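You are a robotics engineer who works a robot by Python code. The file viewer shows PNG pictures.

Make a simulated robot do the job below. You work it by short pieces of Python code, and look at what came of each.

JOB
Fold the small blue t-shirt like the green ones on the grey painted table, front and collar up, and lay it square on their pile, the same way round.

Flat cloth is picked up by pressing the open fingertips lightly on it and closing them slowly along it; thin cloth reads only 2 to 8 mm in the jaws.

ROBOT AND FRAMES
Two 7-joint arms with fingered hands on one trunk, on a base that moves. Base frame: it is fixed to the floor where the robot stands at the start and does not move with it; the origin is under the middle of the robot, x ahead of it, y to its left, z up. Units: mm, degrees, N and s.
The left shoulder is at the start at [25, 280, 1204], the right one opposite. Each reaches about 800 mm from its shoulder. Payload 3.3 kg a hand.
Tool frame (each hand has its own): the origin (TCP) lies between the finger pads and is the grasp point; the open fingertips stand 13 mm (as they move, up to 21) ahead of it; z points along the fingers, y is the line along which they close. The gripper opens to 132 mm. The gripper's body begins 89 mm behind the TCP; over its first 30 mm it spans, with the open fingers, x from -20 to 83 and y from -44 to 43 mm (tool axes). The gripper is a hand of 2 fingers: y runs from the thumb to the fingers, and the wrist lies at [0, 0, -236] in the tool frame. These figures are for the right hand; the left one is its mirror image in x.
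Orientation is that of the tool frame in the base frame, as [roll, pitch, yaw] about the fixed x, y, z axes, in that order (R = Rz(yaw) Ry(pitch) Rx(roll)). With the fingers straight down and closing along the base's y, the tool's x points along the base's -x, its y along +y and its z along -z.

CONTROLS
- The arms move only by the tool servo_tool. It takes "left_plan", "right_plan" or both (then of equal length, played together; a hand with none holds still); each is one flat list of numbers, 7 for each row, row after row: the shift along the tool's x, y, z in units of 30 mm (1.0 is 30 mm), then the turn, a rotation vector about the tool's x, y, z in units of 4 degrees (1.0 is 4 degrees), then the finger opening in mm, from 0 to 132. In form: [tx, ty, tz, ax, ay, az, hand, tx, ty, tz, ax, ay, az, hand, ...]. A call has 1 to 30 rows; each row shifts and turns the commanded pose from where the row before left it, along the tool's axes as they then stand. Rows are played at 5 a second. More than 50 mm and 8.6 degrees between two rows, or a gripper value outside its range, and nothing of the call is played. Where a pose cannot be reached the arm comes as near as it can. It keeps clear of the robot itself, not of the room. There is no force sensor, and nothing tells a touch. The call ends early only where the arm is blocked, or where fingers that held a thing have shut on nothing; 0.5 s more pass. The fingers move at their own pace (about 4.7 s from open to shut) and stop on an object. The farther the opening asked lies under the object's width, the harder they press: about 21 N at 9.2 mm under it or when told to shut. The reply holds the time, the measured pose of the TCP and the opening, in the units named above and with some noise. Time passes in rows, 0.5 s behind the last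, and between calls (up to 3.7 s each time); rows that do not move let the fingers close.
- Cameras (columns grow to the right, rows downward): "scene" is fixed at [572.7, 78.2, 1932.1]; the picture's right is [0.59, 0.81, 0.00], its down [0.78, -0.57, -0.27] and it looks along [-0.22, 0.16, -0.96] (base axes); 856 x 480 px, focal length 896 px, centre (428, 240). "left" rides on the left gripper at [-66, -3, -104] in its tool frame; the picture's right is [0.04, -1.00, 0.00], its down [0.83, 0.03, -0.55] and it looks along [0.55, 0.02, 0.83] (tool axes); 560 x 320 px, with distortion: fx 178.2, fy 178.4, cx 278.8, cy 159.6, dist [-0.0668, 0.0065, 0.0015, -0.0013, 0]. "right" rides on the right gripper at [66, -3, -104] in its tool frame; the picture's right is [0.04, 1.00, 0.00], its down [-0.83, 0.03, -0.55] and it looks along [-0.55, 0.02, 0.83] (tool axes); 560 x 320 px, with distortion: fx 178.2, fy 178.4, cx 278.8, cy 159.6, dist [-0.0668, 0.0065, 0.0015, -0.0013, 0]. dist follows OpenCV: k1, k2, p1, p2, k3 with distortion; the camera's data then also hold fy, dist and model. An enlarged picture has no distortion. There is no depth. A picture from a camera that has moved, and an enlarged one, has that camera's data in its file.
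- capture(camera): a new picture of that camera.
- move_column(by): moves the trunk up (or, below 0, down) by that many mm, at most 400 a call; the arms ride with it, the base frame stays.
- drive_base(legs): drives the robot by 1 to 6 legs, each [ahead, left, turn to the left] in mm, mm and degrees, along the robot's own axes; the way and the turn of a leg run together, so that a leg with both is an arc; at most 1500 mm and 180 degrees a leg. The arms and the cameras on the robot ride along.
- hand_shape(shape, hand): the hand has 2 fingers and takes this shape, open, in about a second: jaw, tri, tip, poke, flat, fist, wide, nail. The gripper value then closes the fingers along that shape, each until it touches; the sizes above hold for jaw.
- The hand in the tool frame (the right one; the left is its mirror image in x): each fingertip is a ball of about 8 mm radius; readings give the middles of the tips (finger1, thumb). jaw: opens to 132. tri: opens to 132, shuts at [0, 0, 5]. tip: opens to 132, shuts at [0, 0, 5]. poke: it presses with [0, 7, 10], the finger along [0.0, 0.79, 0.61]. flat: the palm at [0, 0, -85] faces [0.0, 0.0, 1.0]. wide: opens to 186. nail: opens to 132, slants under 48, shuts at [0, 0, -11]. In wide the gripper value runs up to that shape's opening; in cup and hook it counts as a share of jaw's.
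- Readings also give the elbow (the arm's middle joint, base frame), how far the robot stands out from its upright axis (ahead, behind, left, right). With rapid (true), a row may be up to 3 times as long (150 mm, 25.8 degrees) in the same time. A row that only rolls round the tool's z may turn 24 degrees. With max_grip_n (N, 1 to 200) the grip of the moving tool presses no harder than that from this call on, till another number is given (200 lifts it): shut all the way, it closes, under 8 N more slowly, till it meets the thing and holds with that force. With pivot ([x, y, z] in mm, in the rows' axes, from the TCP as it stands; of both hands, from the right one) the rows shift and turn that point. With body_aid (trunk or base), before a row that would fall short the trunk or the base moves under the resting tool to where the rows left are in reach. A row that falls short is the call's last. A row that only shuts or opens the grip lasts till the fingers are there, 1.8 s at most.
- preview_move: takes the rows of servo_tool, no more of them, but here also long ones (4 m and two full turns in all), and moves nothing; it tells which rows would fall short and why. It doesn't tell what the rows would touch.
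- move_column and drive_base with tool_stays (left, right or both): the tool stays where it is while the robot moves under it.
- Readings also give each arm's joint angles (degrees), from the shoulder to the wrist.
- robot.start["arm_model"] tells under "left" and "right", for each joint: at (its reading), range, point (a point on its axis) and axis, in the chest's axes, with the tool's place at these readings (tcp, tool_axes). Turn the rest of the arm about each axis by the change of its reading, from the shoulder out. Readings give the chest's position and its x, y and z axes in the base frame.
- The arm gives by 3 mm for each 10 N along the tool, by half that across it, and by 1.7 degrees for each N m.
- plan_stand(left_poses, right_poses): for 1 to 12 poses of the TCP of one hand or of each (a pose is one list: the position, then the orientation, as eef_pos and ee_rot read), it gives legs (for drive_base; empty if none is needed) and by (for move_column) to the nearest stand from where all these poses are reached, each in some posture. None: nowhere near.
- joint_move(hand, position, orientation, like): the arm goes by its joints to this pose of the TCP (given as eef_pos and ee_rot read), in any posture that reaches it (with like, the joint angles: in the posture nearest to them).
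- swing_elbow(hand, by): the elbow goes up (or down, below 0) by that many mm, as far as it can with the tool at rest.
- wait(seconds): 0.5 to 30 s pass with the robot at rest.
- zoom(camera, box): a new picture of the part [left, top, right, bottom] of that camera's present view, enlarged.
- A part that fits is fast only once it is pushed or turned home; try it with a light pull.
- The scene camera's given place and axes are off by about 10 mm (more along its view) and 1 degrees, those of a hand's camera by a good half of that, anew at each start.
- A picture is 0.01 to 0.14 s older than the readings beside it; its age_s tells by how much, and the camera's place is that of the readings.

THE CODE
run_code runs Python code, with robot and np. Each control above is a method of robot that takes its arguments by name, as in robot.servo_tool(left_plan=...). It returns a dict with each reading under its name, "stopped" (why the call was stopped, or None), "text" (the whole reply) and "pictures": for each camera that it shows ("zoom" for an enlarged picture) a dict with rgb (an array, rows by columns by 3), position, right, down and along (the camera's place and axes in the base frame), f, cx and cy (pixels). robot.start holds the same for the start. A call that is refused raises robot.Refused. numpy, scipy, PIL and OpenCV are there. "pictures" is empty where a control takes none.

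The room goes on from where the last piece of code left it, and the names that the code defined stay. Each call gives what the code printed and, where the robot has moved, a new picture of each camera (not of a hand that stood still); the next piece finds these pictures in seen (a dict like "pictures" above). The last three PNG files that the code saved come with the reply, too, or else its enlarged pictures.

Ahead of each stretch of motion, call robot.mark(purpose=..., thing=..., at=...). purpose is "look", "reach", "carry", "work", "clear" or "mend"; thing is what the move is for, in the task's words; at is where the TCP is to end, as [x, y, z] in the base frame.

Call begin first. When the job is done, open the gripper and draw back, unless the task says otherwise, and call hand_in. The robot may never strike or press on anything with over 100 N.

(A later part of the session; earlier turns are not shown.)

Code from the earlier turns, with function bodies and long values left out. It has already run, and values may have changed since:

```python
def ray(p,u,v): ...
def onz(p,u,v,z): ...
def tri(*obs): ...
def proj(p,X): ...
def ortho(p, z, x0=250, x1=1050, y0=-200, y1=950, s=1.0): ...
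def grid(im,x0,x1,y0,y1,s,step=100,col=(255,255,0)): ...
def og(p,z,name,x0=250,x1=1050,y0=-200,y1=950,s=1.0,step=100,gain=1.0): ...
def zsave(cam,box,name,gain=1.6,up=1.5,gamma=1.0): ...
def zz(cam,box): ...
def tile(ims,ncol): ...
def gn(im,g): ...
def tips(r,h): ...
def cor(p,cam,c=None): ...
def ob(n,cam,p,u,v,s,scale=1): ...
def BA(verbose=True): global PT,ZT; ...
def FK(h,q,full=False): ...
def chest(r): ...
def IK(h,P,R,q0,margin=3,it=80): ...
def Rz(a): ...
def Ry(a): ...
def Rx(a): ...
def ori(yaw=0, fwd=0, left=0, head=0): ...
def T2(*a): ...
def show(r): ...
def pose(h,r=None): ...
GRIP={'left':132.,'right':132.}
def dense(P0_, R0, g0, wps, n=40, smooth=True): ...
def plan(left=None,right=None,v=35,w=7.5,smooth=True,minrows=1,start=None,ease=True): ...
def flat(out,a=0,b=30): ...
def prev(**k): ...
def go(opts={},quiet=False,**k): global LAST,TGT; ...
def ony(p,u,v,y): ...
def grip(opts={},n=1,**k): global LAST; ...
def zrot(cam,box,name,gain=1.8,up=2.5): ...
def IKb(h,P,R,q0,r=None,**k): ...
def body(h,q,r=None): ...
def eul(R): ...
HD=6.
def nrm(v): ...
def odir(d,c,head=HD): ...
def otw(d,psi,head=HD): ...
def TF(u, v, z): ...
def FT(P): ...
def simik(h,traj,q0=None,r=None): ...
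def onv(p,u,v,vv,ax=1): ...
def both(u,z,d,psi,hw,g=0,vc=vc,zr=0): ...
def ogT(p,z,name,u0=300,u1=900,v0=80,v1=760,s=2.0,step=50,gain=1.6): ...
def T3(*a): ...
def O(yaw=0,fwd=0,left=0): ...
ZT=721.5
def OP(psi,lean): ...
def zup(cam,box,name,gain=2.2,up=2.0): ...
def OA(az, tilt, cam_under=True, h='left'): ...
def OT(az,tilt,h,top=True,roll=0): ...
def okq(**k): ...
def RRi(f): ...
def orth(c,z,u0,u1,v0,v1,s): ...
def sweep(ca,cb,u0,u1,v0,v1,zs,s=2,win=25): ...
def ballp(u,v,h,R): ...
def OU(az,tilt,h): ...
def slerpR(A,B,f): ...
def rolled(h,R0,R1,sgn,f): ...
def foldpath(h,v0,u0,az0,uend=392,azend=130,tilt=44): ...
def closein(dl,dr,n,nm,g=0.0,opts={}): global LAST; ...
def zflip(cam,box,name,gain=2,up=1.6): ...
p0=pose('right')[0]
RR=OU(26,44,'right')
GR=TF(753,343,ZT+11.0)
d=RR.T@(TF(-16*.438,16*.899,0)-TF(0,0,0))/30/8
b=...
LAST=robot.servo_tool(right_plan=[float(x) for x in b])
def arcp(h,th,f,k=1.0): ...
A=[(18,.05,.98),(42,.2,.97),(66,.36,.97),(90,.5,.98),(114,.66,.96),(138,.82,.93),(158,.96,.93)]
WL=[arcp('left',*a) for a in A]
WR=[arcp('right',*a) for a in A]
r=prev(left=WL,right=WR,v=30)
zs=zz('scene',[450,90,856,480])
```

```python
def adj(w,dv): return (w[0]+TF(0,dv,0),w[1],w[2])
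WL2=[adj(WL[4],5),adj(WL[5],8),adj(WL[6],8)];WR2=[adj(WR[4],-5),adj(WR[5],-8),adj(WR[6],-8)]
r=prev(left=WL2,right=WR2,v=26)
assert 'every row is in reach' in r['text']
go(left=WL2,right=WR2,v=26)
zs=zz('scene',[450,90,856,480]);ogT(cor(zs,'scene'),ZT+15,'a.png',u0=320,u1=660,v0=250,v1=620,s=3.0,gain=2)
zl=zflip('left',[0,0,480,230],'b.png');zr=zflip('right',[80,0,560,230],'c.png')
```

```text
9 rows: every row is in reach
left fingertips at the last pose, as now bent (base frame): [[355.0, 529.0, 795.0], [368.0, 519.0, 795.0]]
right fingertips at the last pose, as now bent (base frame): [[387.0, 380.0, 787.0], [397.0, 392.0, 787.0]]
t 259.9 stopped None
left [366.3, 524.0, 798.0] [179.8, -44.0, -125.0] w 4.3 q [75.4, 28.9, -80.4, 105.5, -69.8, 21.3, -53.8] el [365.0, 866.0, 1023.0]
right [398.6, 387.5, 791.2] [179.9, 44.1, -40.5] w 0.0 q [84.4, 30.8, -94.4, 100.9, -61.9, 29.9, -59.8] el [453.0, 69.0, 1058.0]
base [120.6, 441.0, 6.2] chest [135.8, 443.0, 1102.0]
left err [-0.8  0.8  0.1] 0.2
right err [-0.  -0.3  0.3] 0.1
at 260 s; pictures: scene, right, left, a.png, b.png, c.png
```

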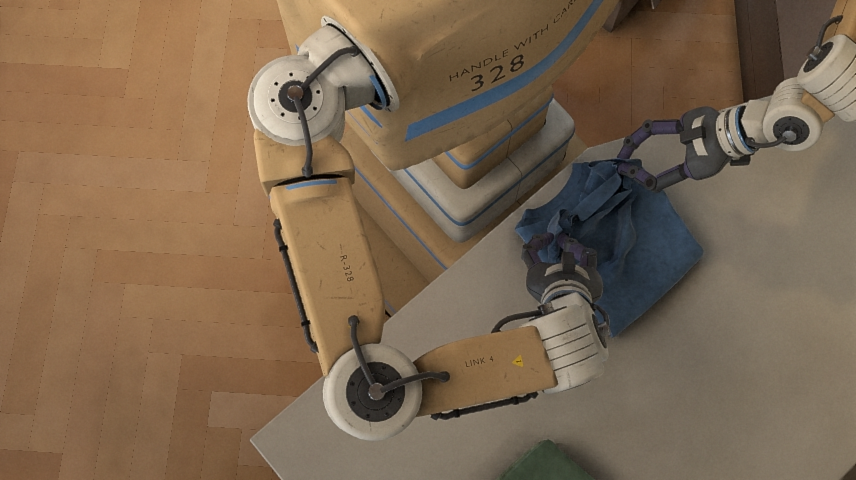

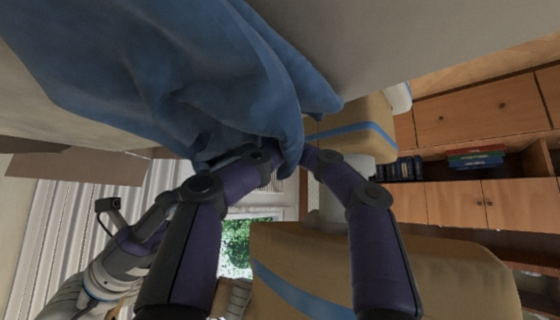

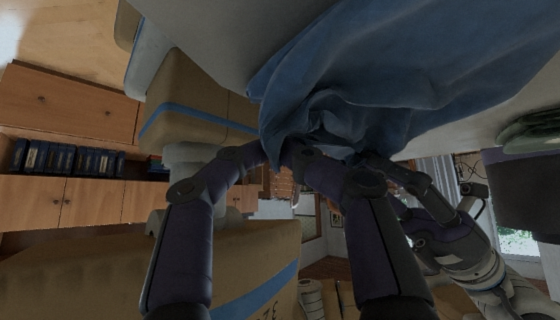

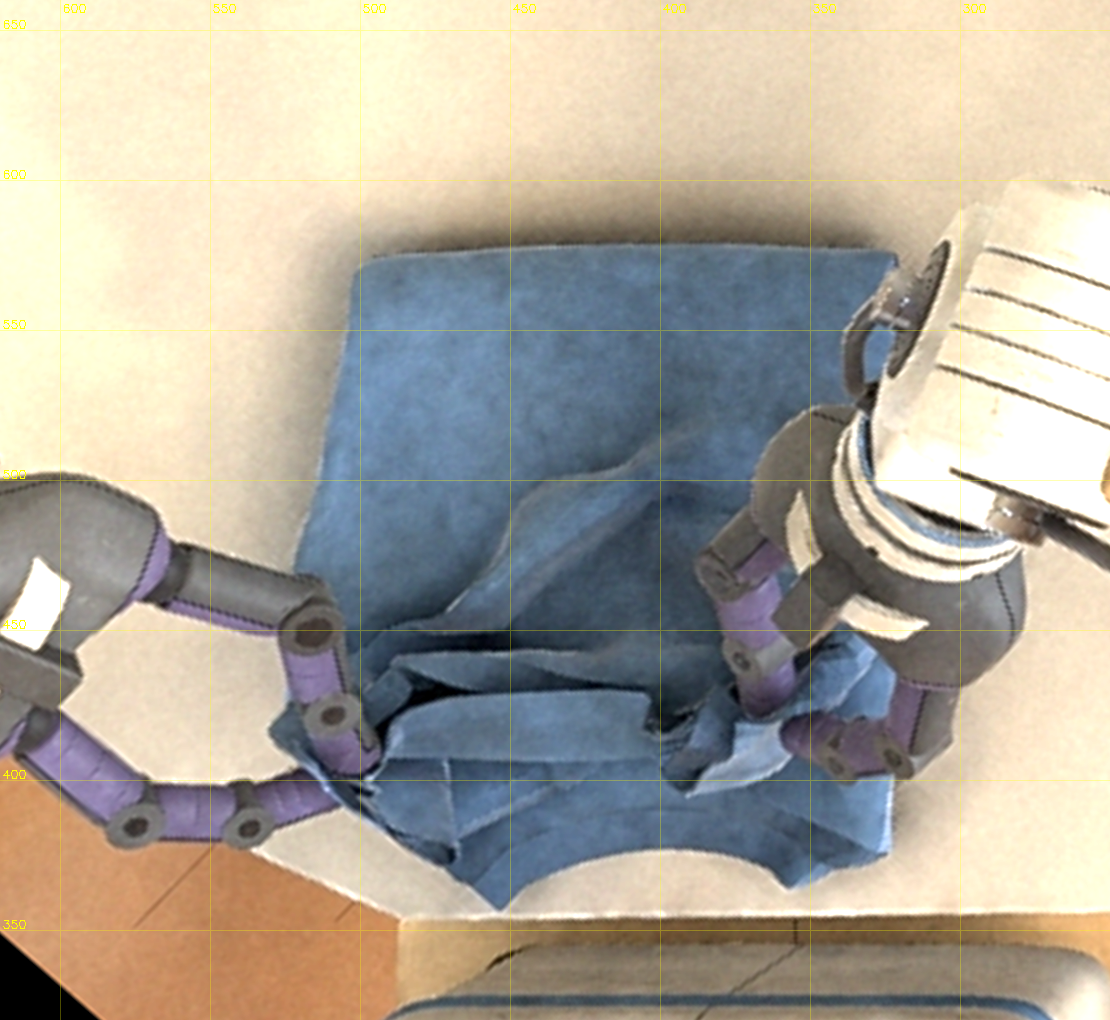

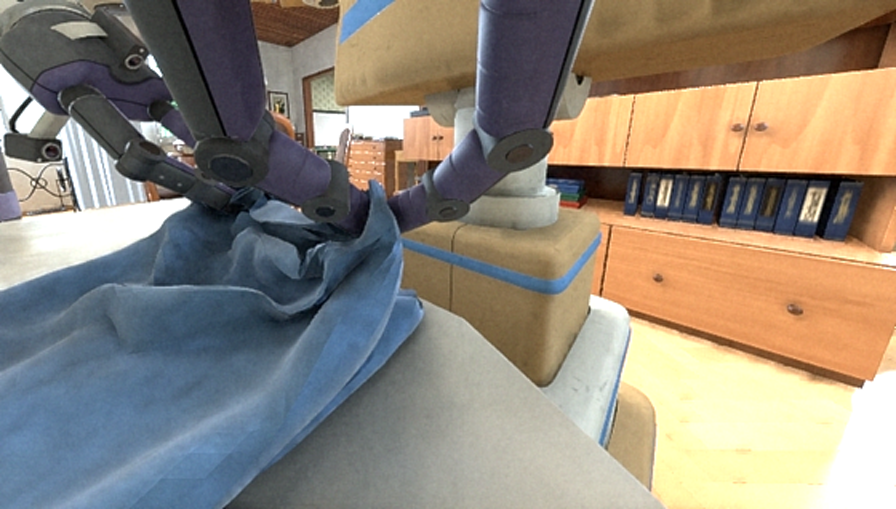

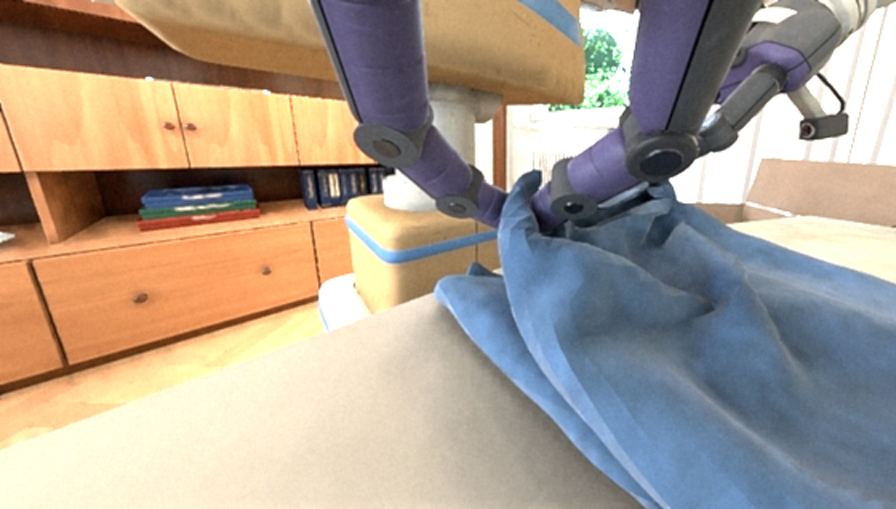

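```python
def aboutv(R,a): return Rz(HD)@Ry(a)@Rz(-HD)@R
RL1=aboutv(OU(-132,46,'left'),-24);RR1=aboutv(OU(134,46,'right'),-24)
WL2=[(TF(409,481,778),slerpR(pose('left')[1],RL1,.55),0),(TF(403,479,761),RL1,0)]
WR2=[(TF(428,344,775),slerpR(pose('right')[1],RR1,.55),0),(TF(422,345,762),RR1,0)]
r=prev(left=WL2,right=WR2,v=14)
assert 'every row is in reach' in r['text']
go(left=WL2,right=WR2,v=14)
zs=zz('scene',[490,120,740,350]);ogT(cor(zs,'scene'),ZT+22,'a.png',u0=330,u1=620,v0=280,v1=560,s=3.6,gain=2)
zl=zflip('left',[60,0,440,210],'b.png');zr=zflip('right',[120,0,500,210],'c.png')
```

```text
5 rows: every row is in reach
left fingertips at the last pose, as now bent (base frame): [[340.0, 524.0, 753.0], [353.0, 514.0, 758.0]]
right fingertips at the last pose, as now bent (base frame): [[374.0, 380.0, 754.0], [384.0, 392.0, 758.0]]
t 261.8 stopped None
left [351.2, 517.5, 760.9] [-159.9, -28.0, -138.1] w 4.3 q [69.6, 32.8, -82.9, 126.3, -63.5, -9.5, -54.3] el [345.0, 882.0, 1001.0]
right [383.3, 387.0, 761.6] [-160.9, 27.4, -28.6] w 0.0 q [81.3, 37.6, -96.1, 124.2, -53.9, -1.7, -59.1] el [437.0, 37.0, 1048.0]
base [120.6, 441.0, 6.2] chest [135.2, 443.0, 1102.6]
left err [ 0.5 -1.  -0.1] 0.2
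right err [-0.3 -0.2 -0.4] 0.3
at 262 s; pictures: scene, right, left, a.png, b.png, c.png
```

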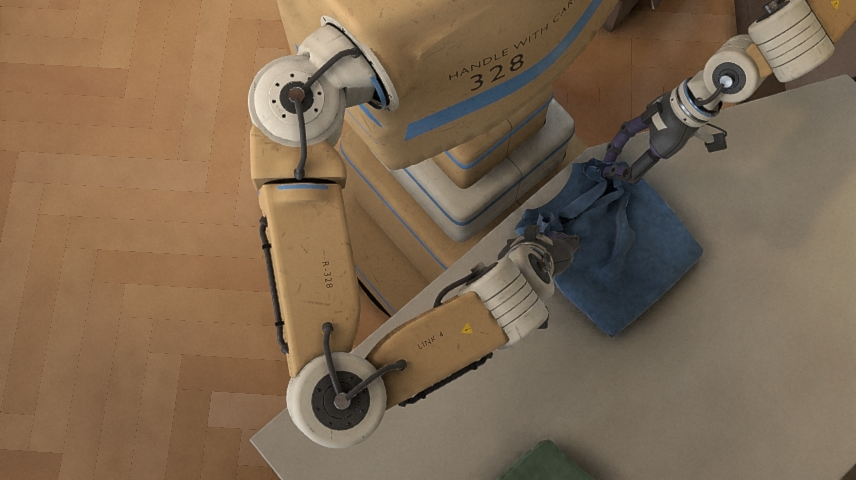

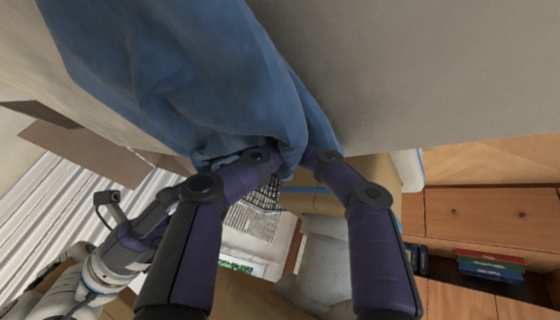

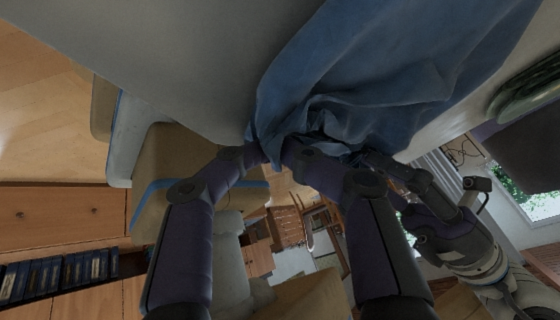

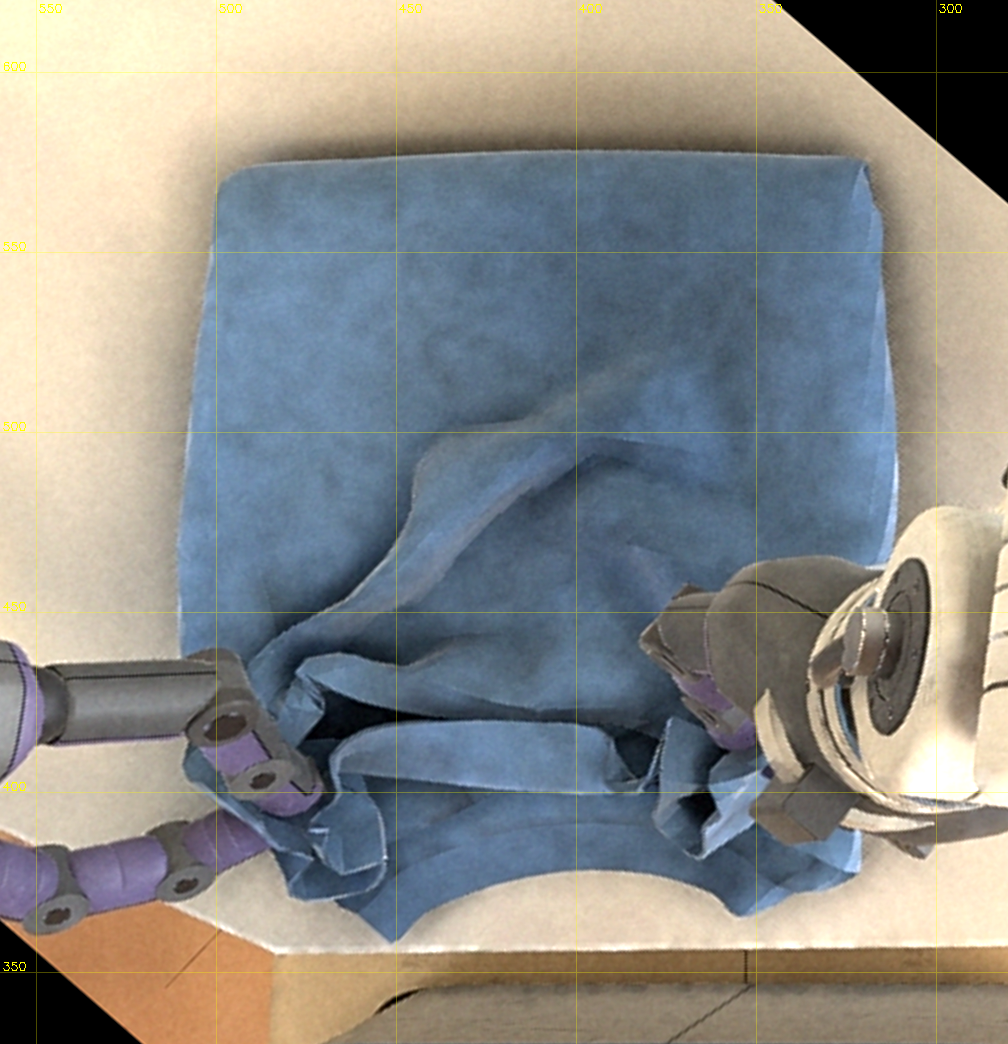

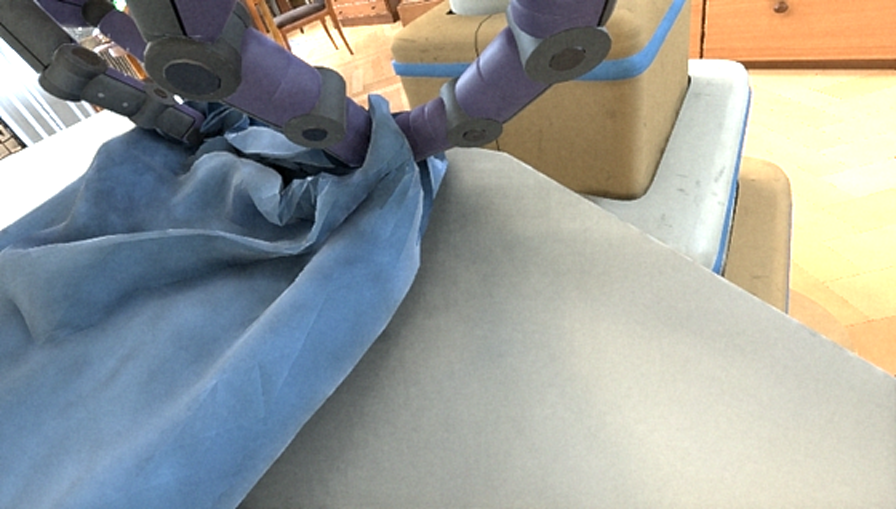

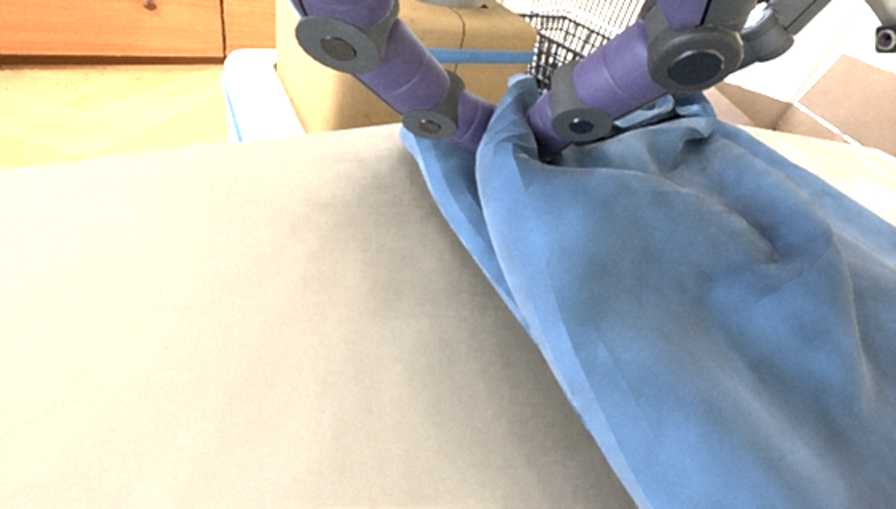

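```python
robot.mark(purpose='mend',thing='hem half of the blue t-shirt, spread too wide',at=[float(x) for x in TF(412,356,764)])
RL2=aboutv(OU(-122,46,'left'),-36);RR2=aboutv(OU(122,46,'right'),-36)
WL2=[(TF(406,473,790),slerpR(RL1,RL2,.4),0),(TF(400,467,792),slerpR(RL1,RL2,.8),0),(TF(393,467,766),RL2,0)]
WR2=[(TF(424,350,790),slerpR(RR1,RR2,.4),0),(TF(418,355,792),slerpR(RR1,RR2,.8),0),(TF(412,354,767),RR2,0)]
r=prev(left=WL2,right=WR2,v=14)
out,traj=plan(left=WL2,right=WR2,v=14)
for h in('left','right'): print(simik(h,traj[h]).round(0)[-1])
if 'every row is in reach' in r['text']:
    go(left=WL2,right=WR2,v=14)
    zs=zz('scene',[490,120,740,350]);ogT(cor(zs,'scene'),ZT+22,'a.png',u0=330,u1=620,v0=280,v1=560,s=3.6,gain=2)
    zl=zflip('left',[60,0,440,210],'b.png');zr=zflip('right',[120,0,500,210],'c.png')
```

```text
7 rows: every row is in reach
left fingertips at the last pose, as now bent (base frame): [[333.0, 509.0, 756.0], [345.0, 502.0, 764.0]]
right fingertips at the last pose, as now bent (base frame): [[364.0, 390.0, 757.0], [374.0, 400.0, 765.0]]
[ 62.  35. -84. 140. -59. -35. -51.   2.]
[ 73.  43. -96. 139. -45. -28. -59.   1.]
t 264.0 stopped None
left [341.1, 506.5, 766.3] [-147.8, -21.6, -135.0] w 4.1 q [62.2, 34.7, -83.7, 140.4, -60.0, -35.5, -50.1] el [326.0, 888.0, 973.0]
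right [372.5, 395.4, 767.5] [-147.6, 21.4, -33.0] w 0.0 q [72.4, 43.8, -95.3, 139.6, -45.9, -28.8, -58.6] el [412.0, 8.0, 1018.0]
base [120.6, 441.0, 6.2] chest [134.6, 442.8, 1102.7]
left err [-0.9  1.   0.3] 0.4
right err [-0.2  0.3  0.5] 0.3
at 264 s; pictures: scene, right, left, a.png, b.png, c.png
```

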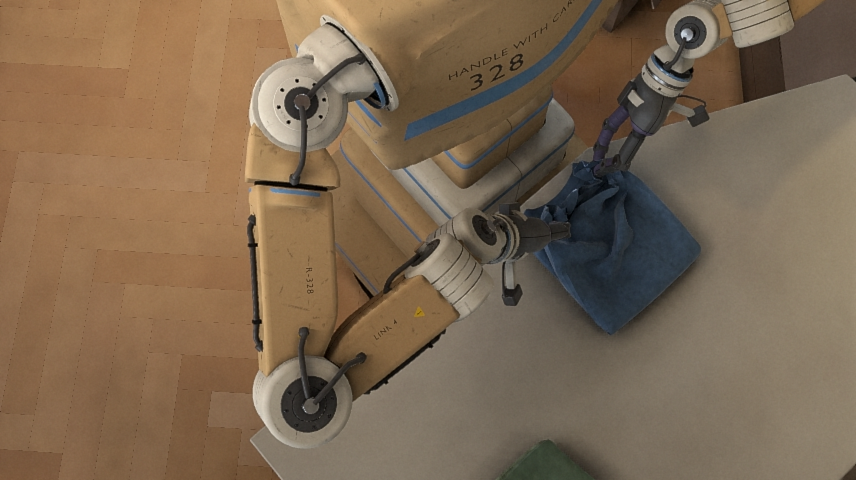

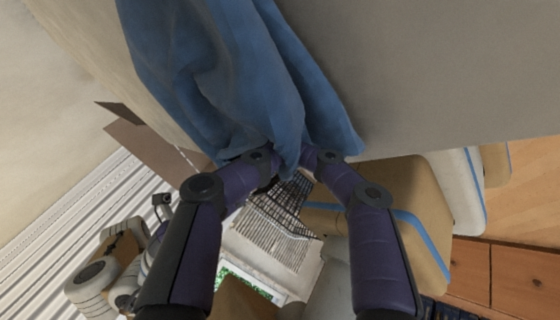

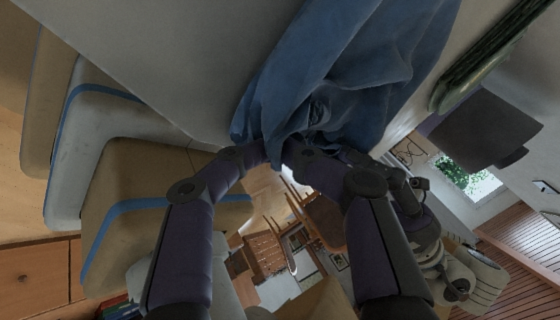

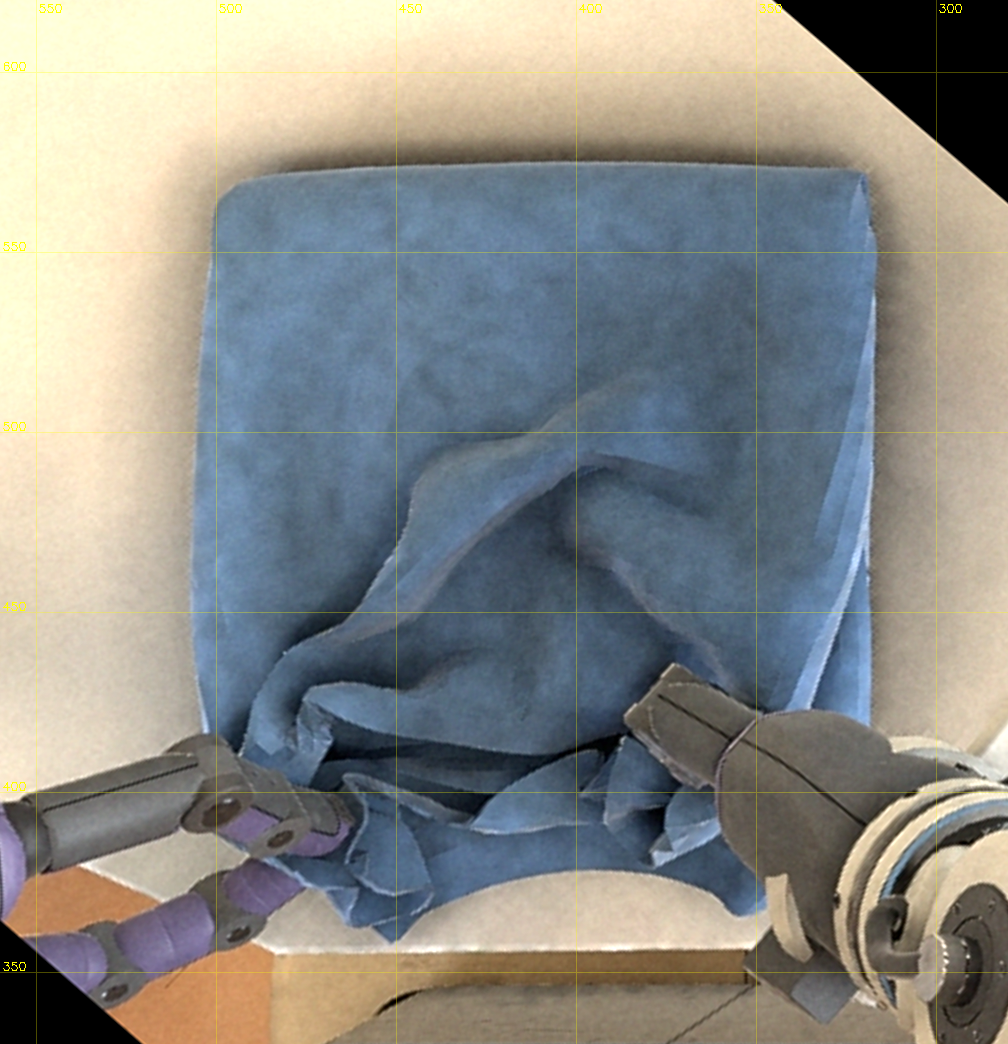

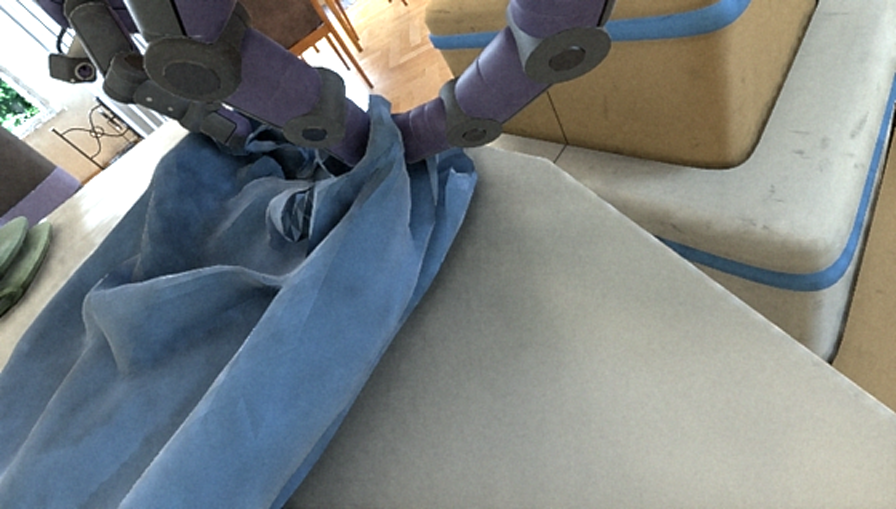

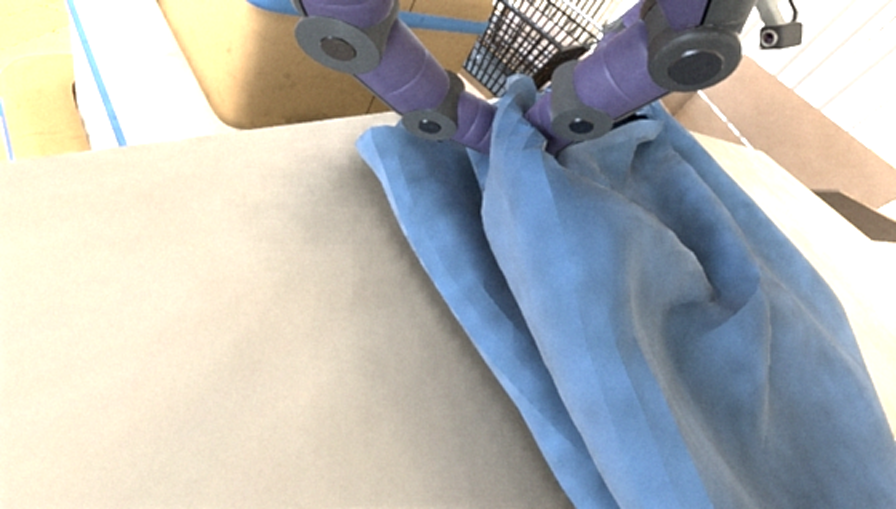

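```python
robot.mark(purpose='clear',thing='hem of the blue t-shirt',at=[float(x) for x in TF(405,330,815)])
pL=pose('left')[0];pR=pose('right')[0]
WL2=[(pL+TF(-6,5,6),RL2,26)];WR2=[(pR+TF(-7,-6,6),RR2,26)]
r=prev(left=WL2,right=WR2,minrows=5)
assert 'every row is in reach' in r['text']
GRIP['left']=26;GRIP['right']=26
go(left=WL2,right=WR2,minrows=5,quiet=True)
WL2=[(pL+TF(-7,14,28),slerpR(RL2,RL1,.5),30),(pL+TF(0,36,52),aboutv(OU(-125,44,'left'),-10),36)]
WR2=[(pR+TF(-9,-14,28),slerpR(RR2,RR1,.5),30),(pR+TF(-10,-36,52),aboutv(OU(125,44,'right'),-10),36)]
r=prev(left=WL2,right=WR2,v=20)
if 'every row is in reach' in r['text']: go(left=WL2,right=WR2,v=20)
zs=zz('scene',[490,120,740,350]);ogT(cor(zs,'scene'),ZT+22,'a.png',u0=330,u1=620,v0=280,v1=560,s=3.6,gain=2)
zl=zflip('left',[60,0,440,210],'b.png');zr=zflip('right',[120,0,500,210],'c.png')
```

```text
5 rows: every row is in reach
left fingertips at the last pose, as now bent (base frame): [[326.0, 514.0, 762.0], [338.0, 507.0, 770.0]]
right fingertips at the last pose, as now bent (base frame): [[358.0, 384.0, 762.0], [368.0, 393.0, 770.0]]
5 rows: every row is in reach
left fingertips at the last pose, as now bent (base frame): [[319.0, 549.0, 811.0], [355.0, 529.0, 818.0]]
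right fingertips at the last pose, as now bent (base frame): [[349.0, 348.0, 813.0], [381.0, 376.0, 819.0]]
t 267.4 stopped None
left [337.5, 541.5, 818.6] [-169.7, -37.3, -125.5] w 36.5 q [75.6, 39.9, -77.4, 130.9, -64.9, 7.0, -38.6] el [334.0, 913.0, 1035.0]
right [366.0, 358.7, 819.4] [-169.3, 37.6, -41.9] w 36.8 q [87.1, 47.3, -92.6, 130.5, -54.1, 12.6, -44.0] el [416.0, -5.0, 1077.0]
base [120.6, 441.0, 6.2] chest [135.0, 442.9, 1102.6]
left err [ 0.2 -0.8  0.3] 0.5
right err [-0.3  0.1 -0.1] 0.3
at 267 s; pictures: scene, right, left, a.png, b.png, c.png
```

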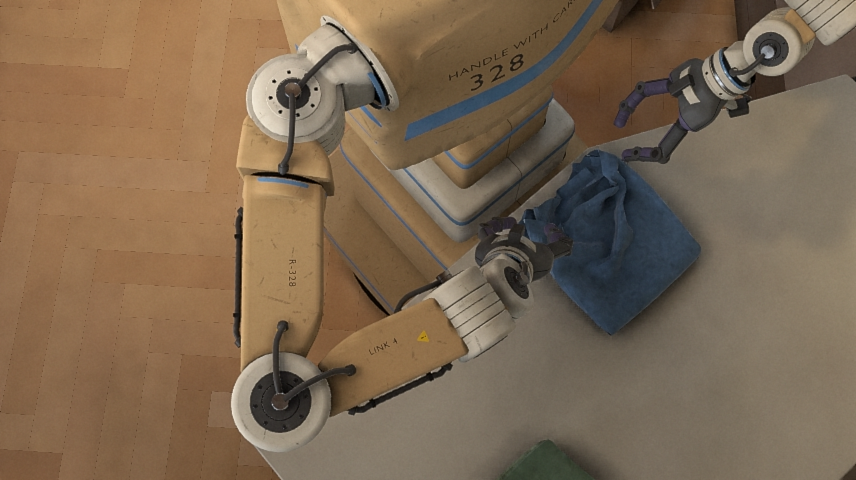

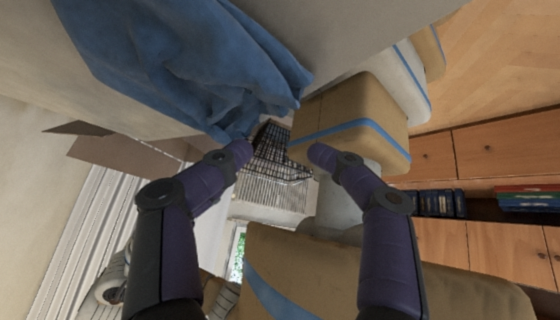

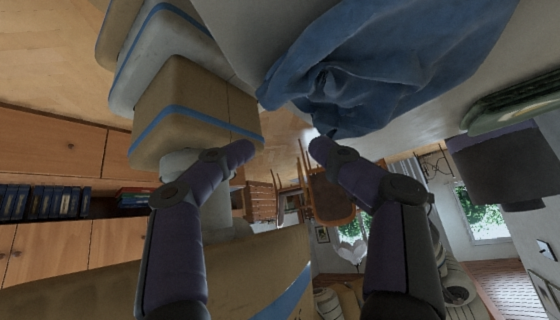

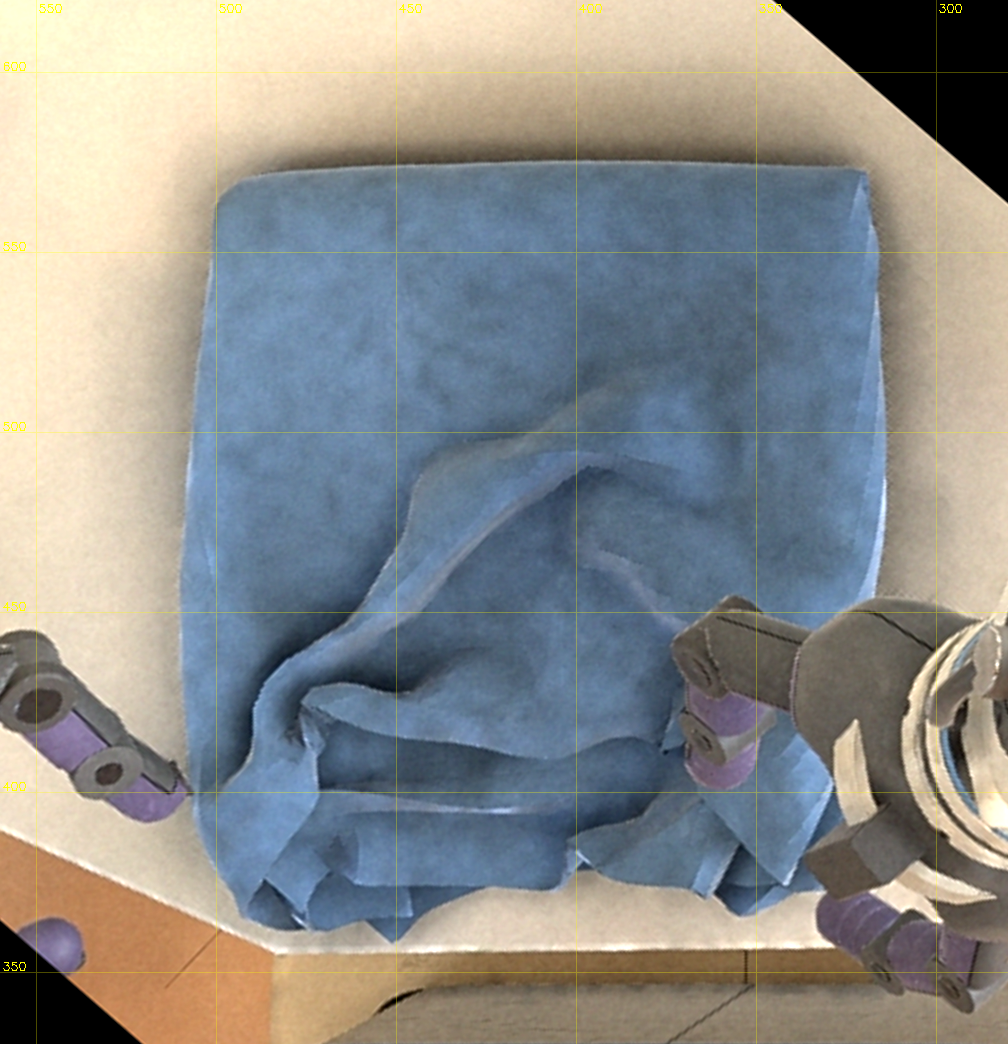

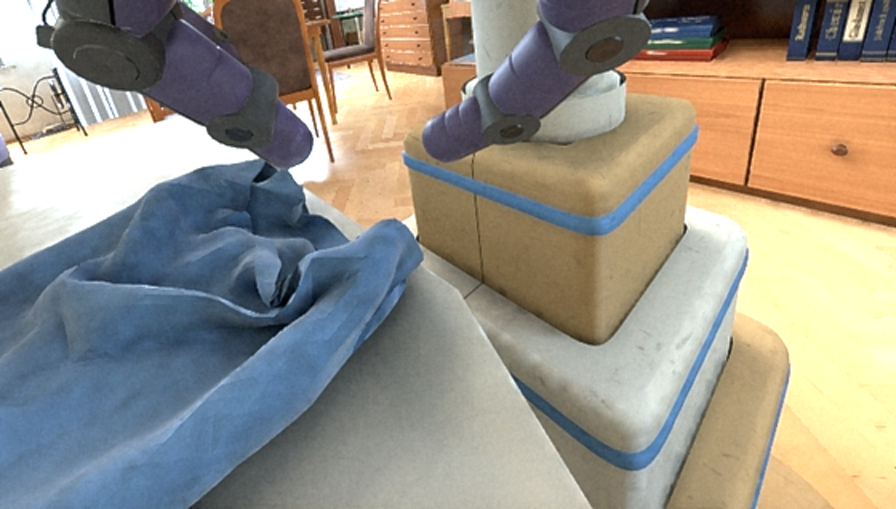

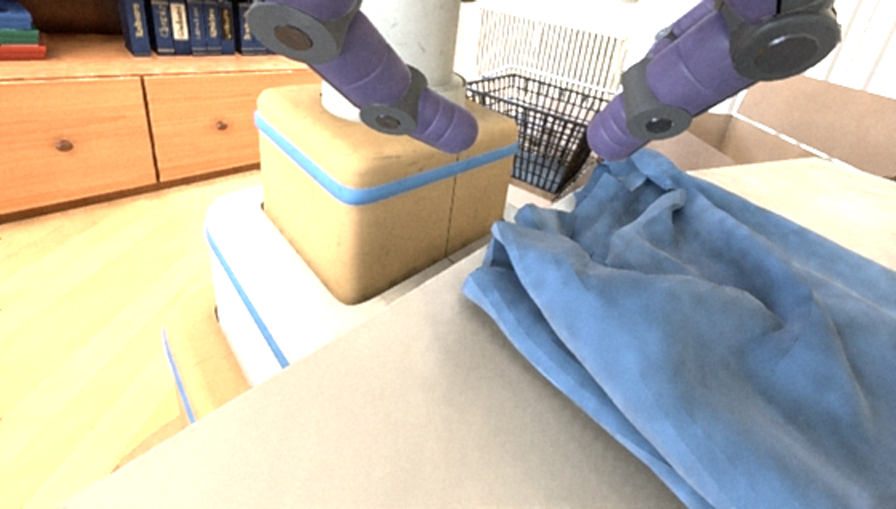

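```python
zs=zsave('scene',[540,140,680,280],'a.png',gain=2.4,up=1.9)
zl=zflip('left',[260,20,400,150],'b.png',up=2.2);zr=zflip('right',[150,20,320,150],'c.png',up=2.2)
print(zs['rgb'].shape,zl['rgb'].shape)
```

```text
(480, 856, 3) (318, 560, 3)
at 267 s; pictures: a.png, b.png, c.png
```

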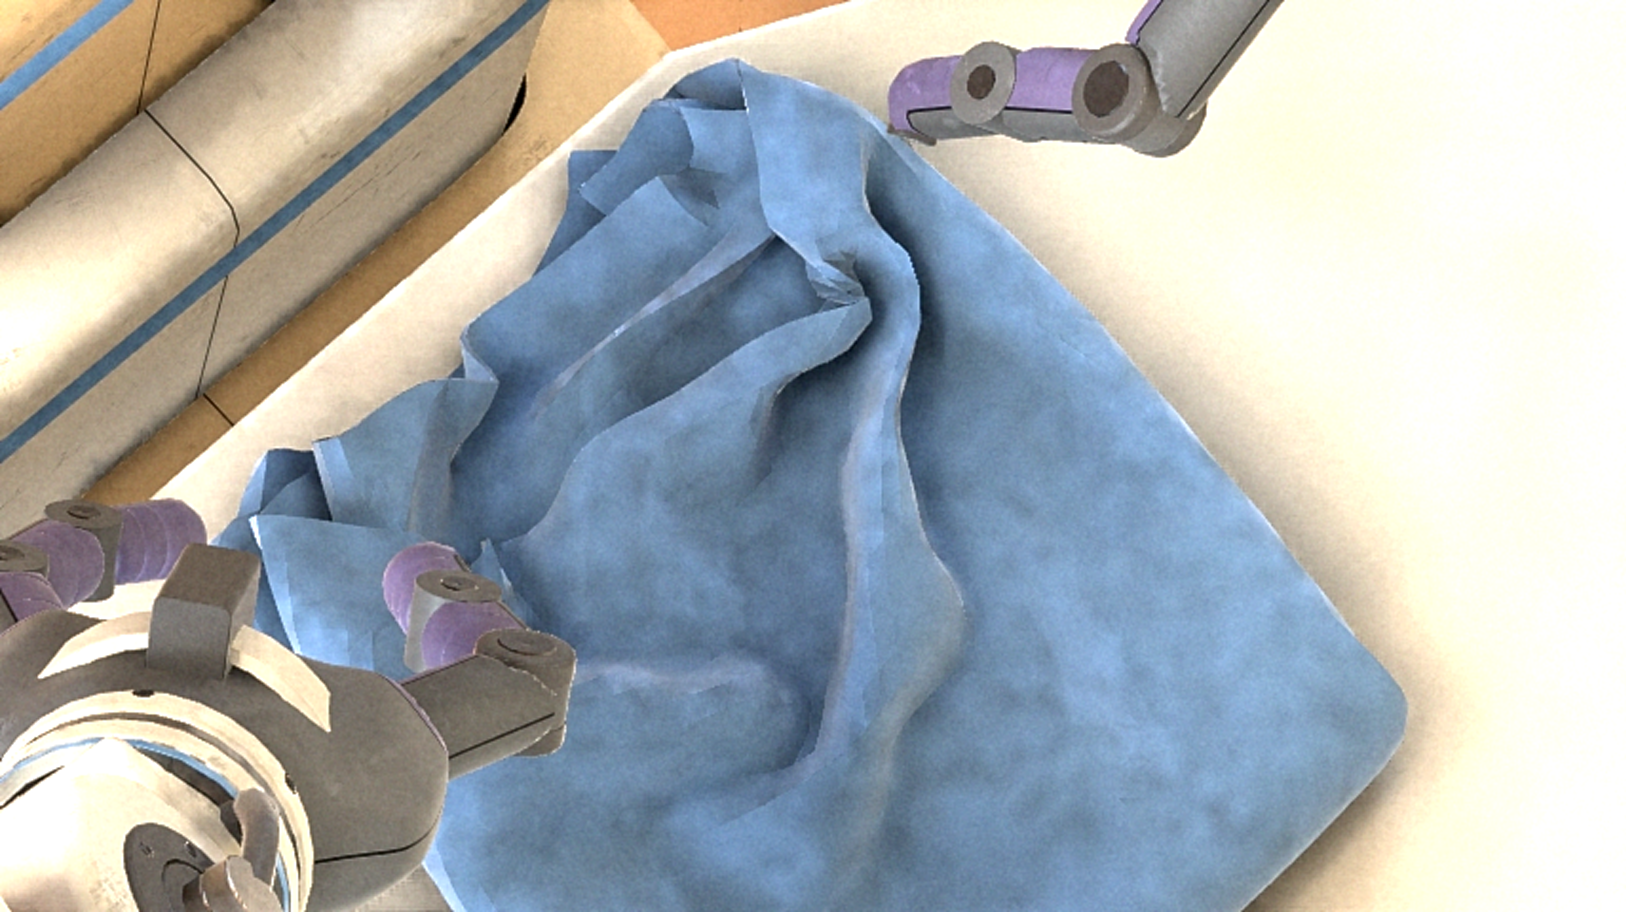

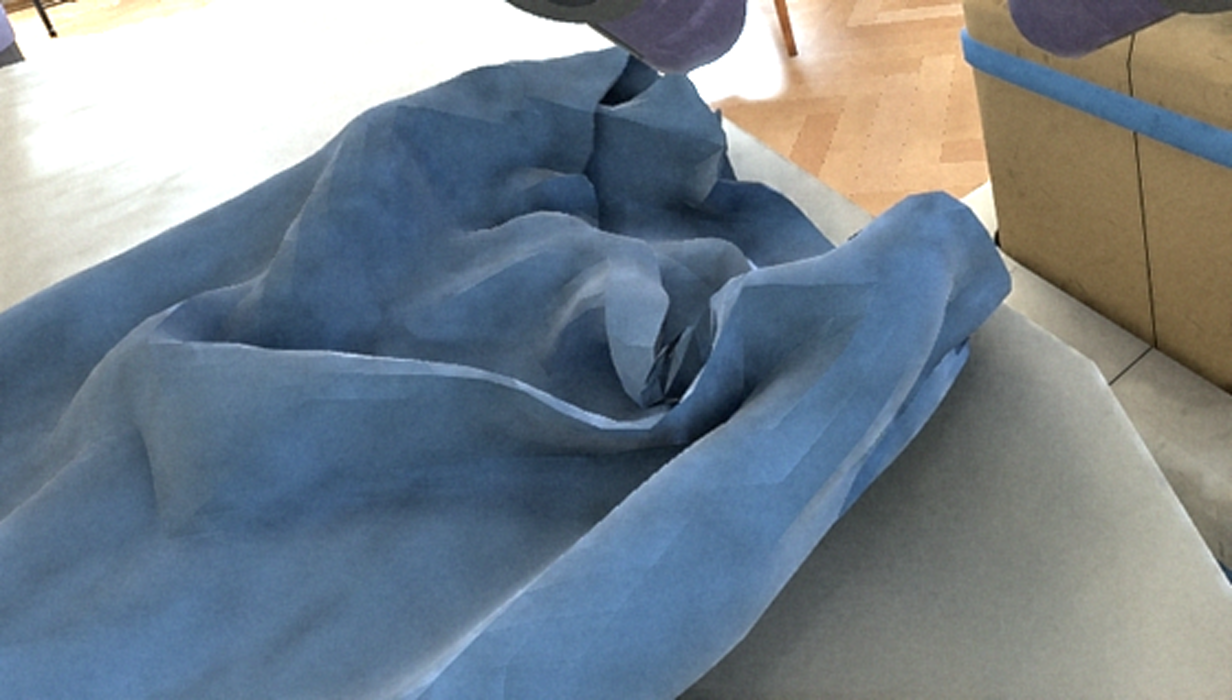

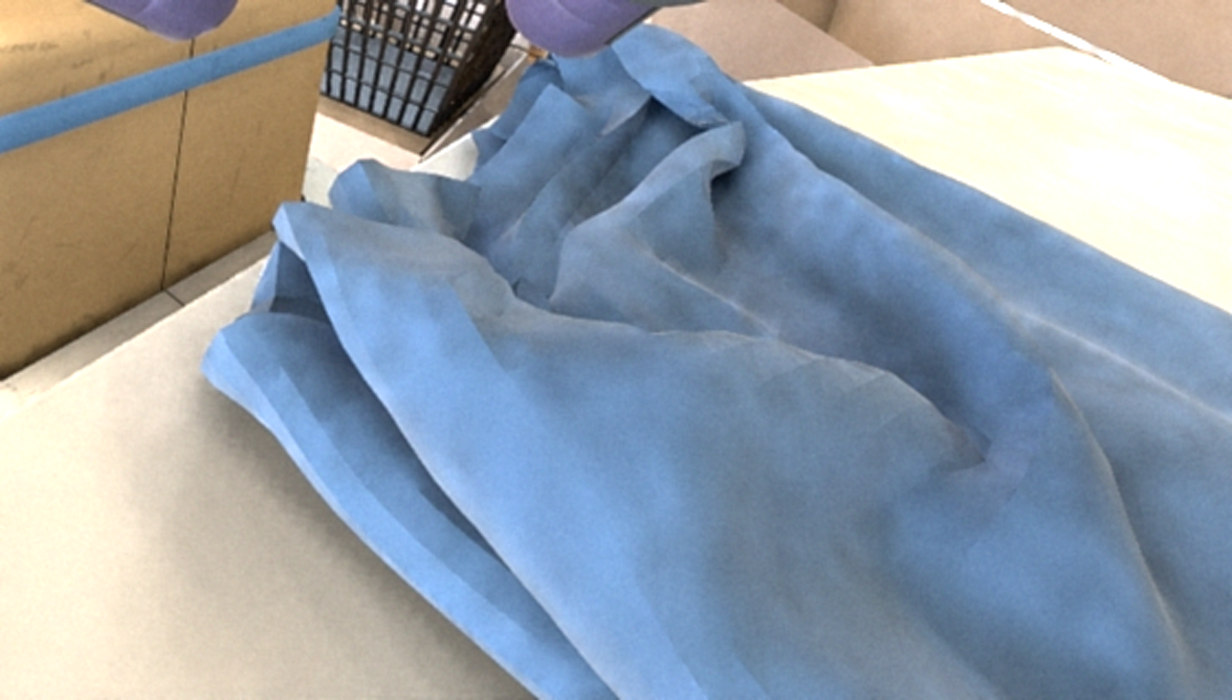

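```python
def fl(p,cam,x,y,s): 
    H_,W_=p['rgb'].shape[:2];return (p,cam,round(W_*s)-1-x,round(H_*s)-1-y,s)
S=lambda x,y:(zs,'scene',x,y,1.9)
Lc=lambda x,y:fl(zl,'left',x,y,2.2)
Rc=lambda x,y:fl(zr,'right',x,y,2.2)
for nm,a in dict(hemtip=(S(868,300),Rc(742,122)),kink=(S(580,448),Rc(565,238)),mid=(S(750,343),Rc(670,160)),rcorner=(S(250,517),Rc(283,203),Lc(622,47)),lcorner=(S(738,60),Lc(935,192)),ridge=(S(962,605),Lc(140,330)),
      lfold=(S(768,228),Lc(745,280)),rback=(S(318,440),Rc(355,160)),rback2=(S(495,380),Rc(480,185)),backl=(S(658,178),Rc(552,85)),vee=(S(812,765),Rc(985,460))).items():
    x,e=T3(*a);print(nm,x.round(1),'h',round(x[2]-ZT,1),np.round(e,1))
```

```text
hemtip [427.9 470.3 758. ] h 36.5 [0.2 0.2]
kink [408.9 407.4 738.8] h 17.3 [0.1 0.1]
mid [417.4 447.9 749.2] h 27.7 [0.4 0.4]
rcorner [380.2 336.2 762. ] h 40.5 [2.5 1.2 3.6]
lcorner [373.3 482.7 767.5] h 46.0 [2.2 2.2]
ridge [491.3 429.4 781. ] h 59.5 [0.2 0.2]
lfold [404.9 464.7 758.4] h 36.9 [3. 3.]
rback [375.7 360.1 761.3] h 39.8 [1.5 1.5]
rback2 [386.5 402.7 743.4] h 21.9 [0.3 0.3]
backl [376.8 458.8 750. ] h 28.5 [0.2 0.2]
vee [493.  392.6 749.8] h 28.3 [0.7 0.7]
at 267 s; pictures: none, as the robot has not moved
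```

```python
RL=OU(-95,26,'left')
GL=ballp(423,447,27,RL)
robot.mark(purpose='mend',thing='lagging top layer of the hem of the blue t-shirt',at=[float(x) for x in GL])
WL=[(ballp(415,465,75,RL),slerpR(pose('left')[1],RL,.7),22),(ballp(423,449,48,RL),RL,20),(GL,RL,20)]
r=prev(left=WL,v=20)
assert 'every row is in reach' in r['text']
go(left=WL,v=20)
print([FT(t).round(1) for t in tips(LAST,'left')])
zs=zsave('scene',[540,140,680,280],'a.png',gain=2.4,up=1.4)
zl=zflip('left',[200,70,370,200],'b.png',up=1.8);zr=zflip('right',[150,20,320,150],'c.png',up=2.0)
```

```text
7 rows: every row is in reach
left fingertips at the last pose, as now bent (base frame): [[348.0, 488.0, 748.0], [400.0, 489.0, 748.0]]
t 269.1 stopped None
left [373.5, 490.1, 752.3] [179.6, -26.2, -89.0] w 19.7 q [74.6, 20.1, -87.0, 122.3, -69.1, -18.2, -0.8] el [381.0, 825.0, 1012.0]
right [366.0, 358.5, 819.2] [-169.2, 37.6, -41.8] w 37.1 q [87.1, 47.3, -92.6, 130.6, -54.1, 12.5, -44.0] el [416.0, -5.0, 1077.0]
base [120.6, 441.0, 6.2] chest [135.2, 442.4, 1102.4]
left err [-0.4 -0.9 -0.7] 0.4
[array([404.8, 447.1, 748.4]), array([441.8, 443.6, 747.6])]
at 269 s; pictures: scene, left, a.png, b.png, c.png
```

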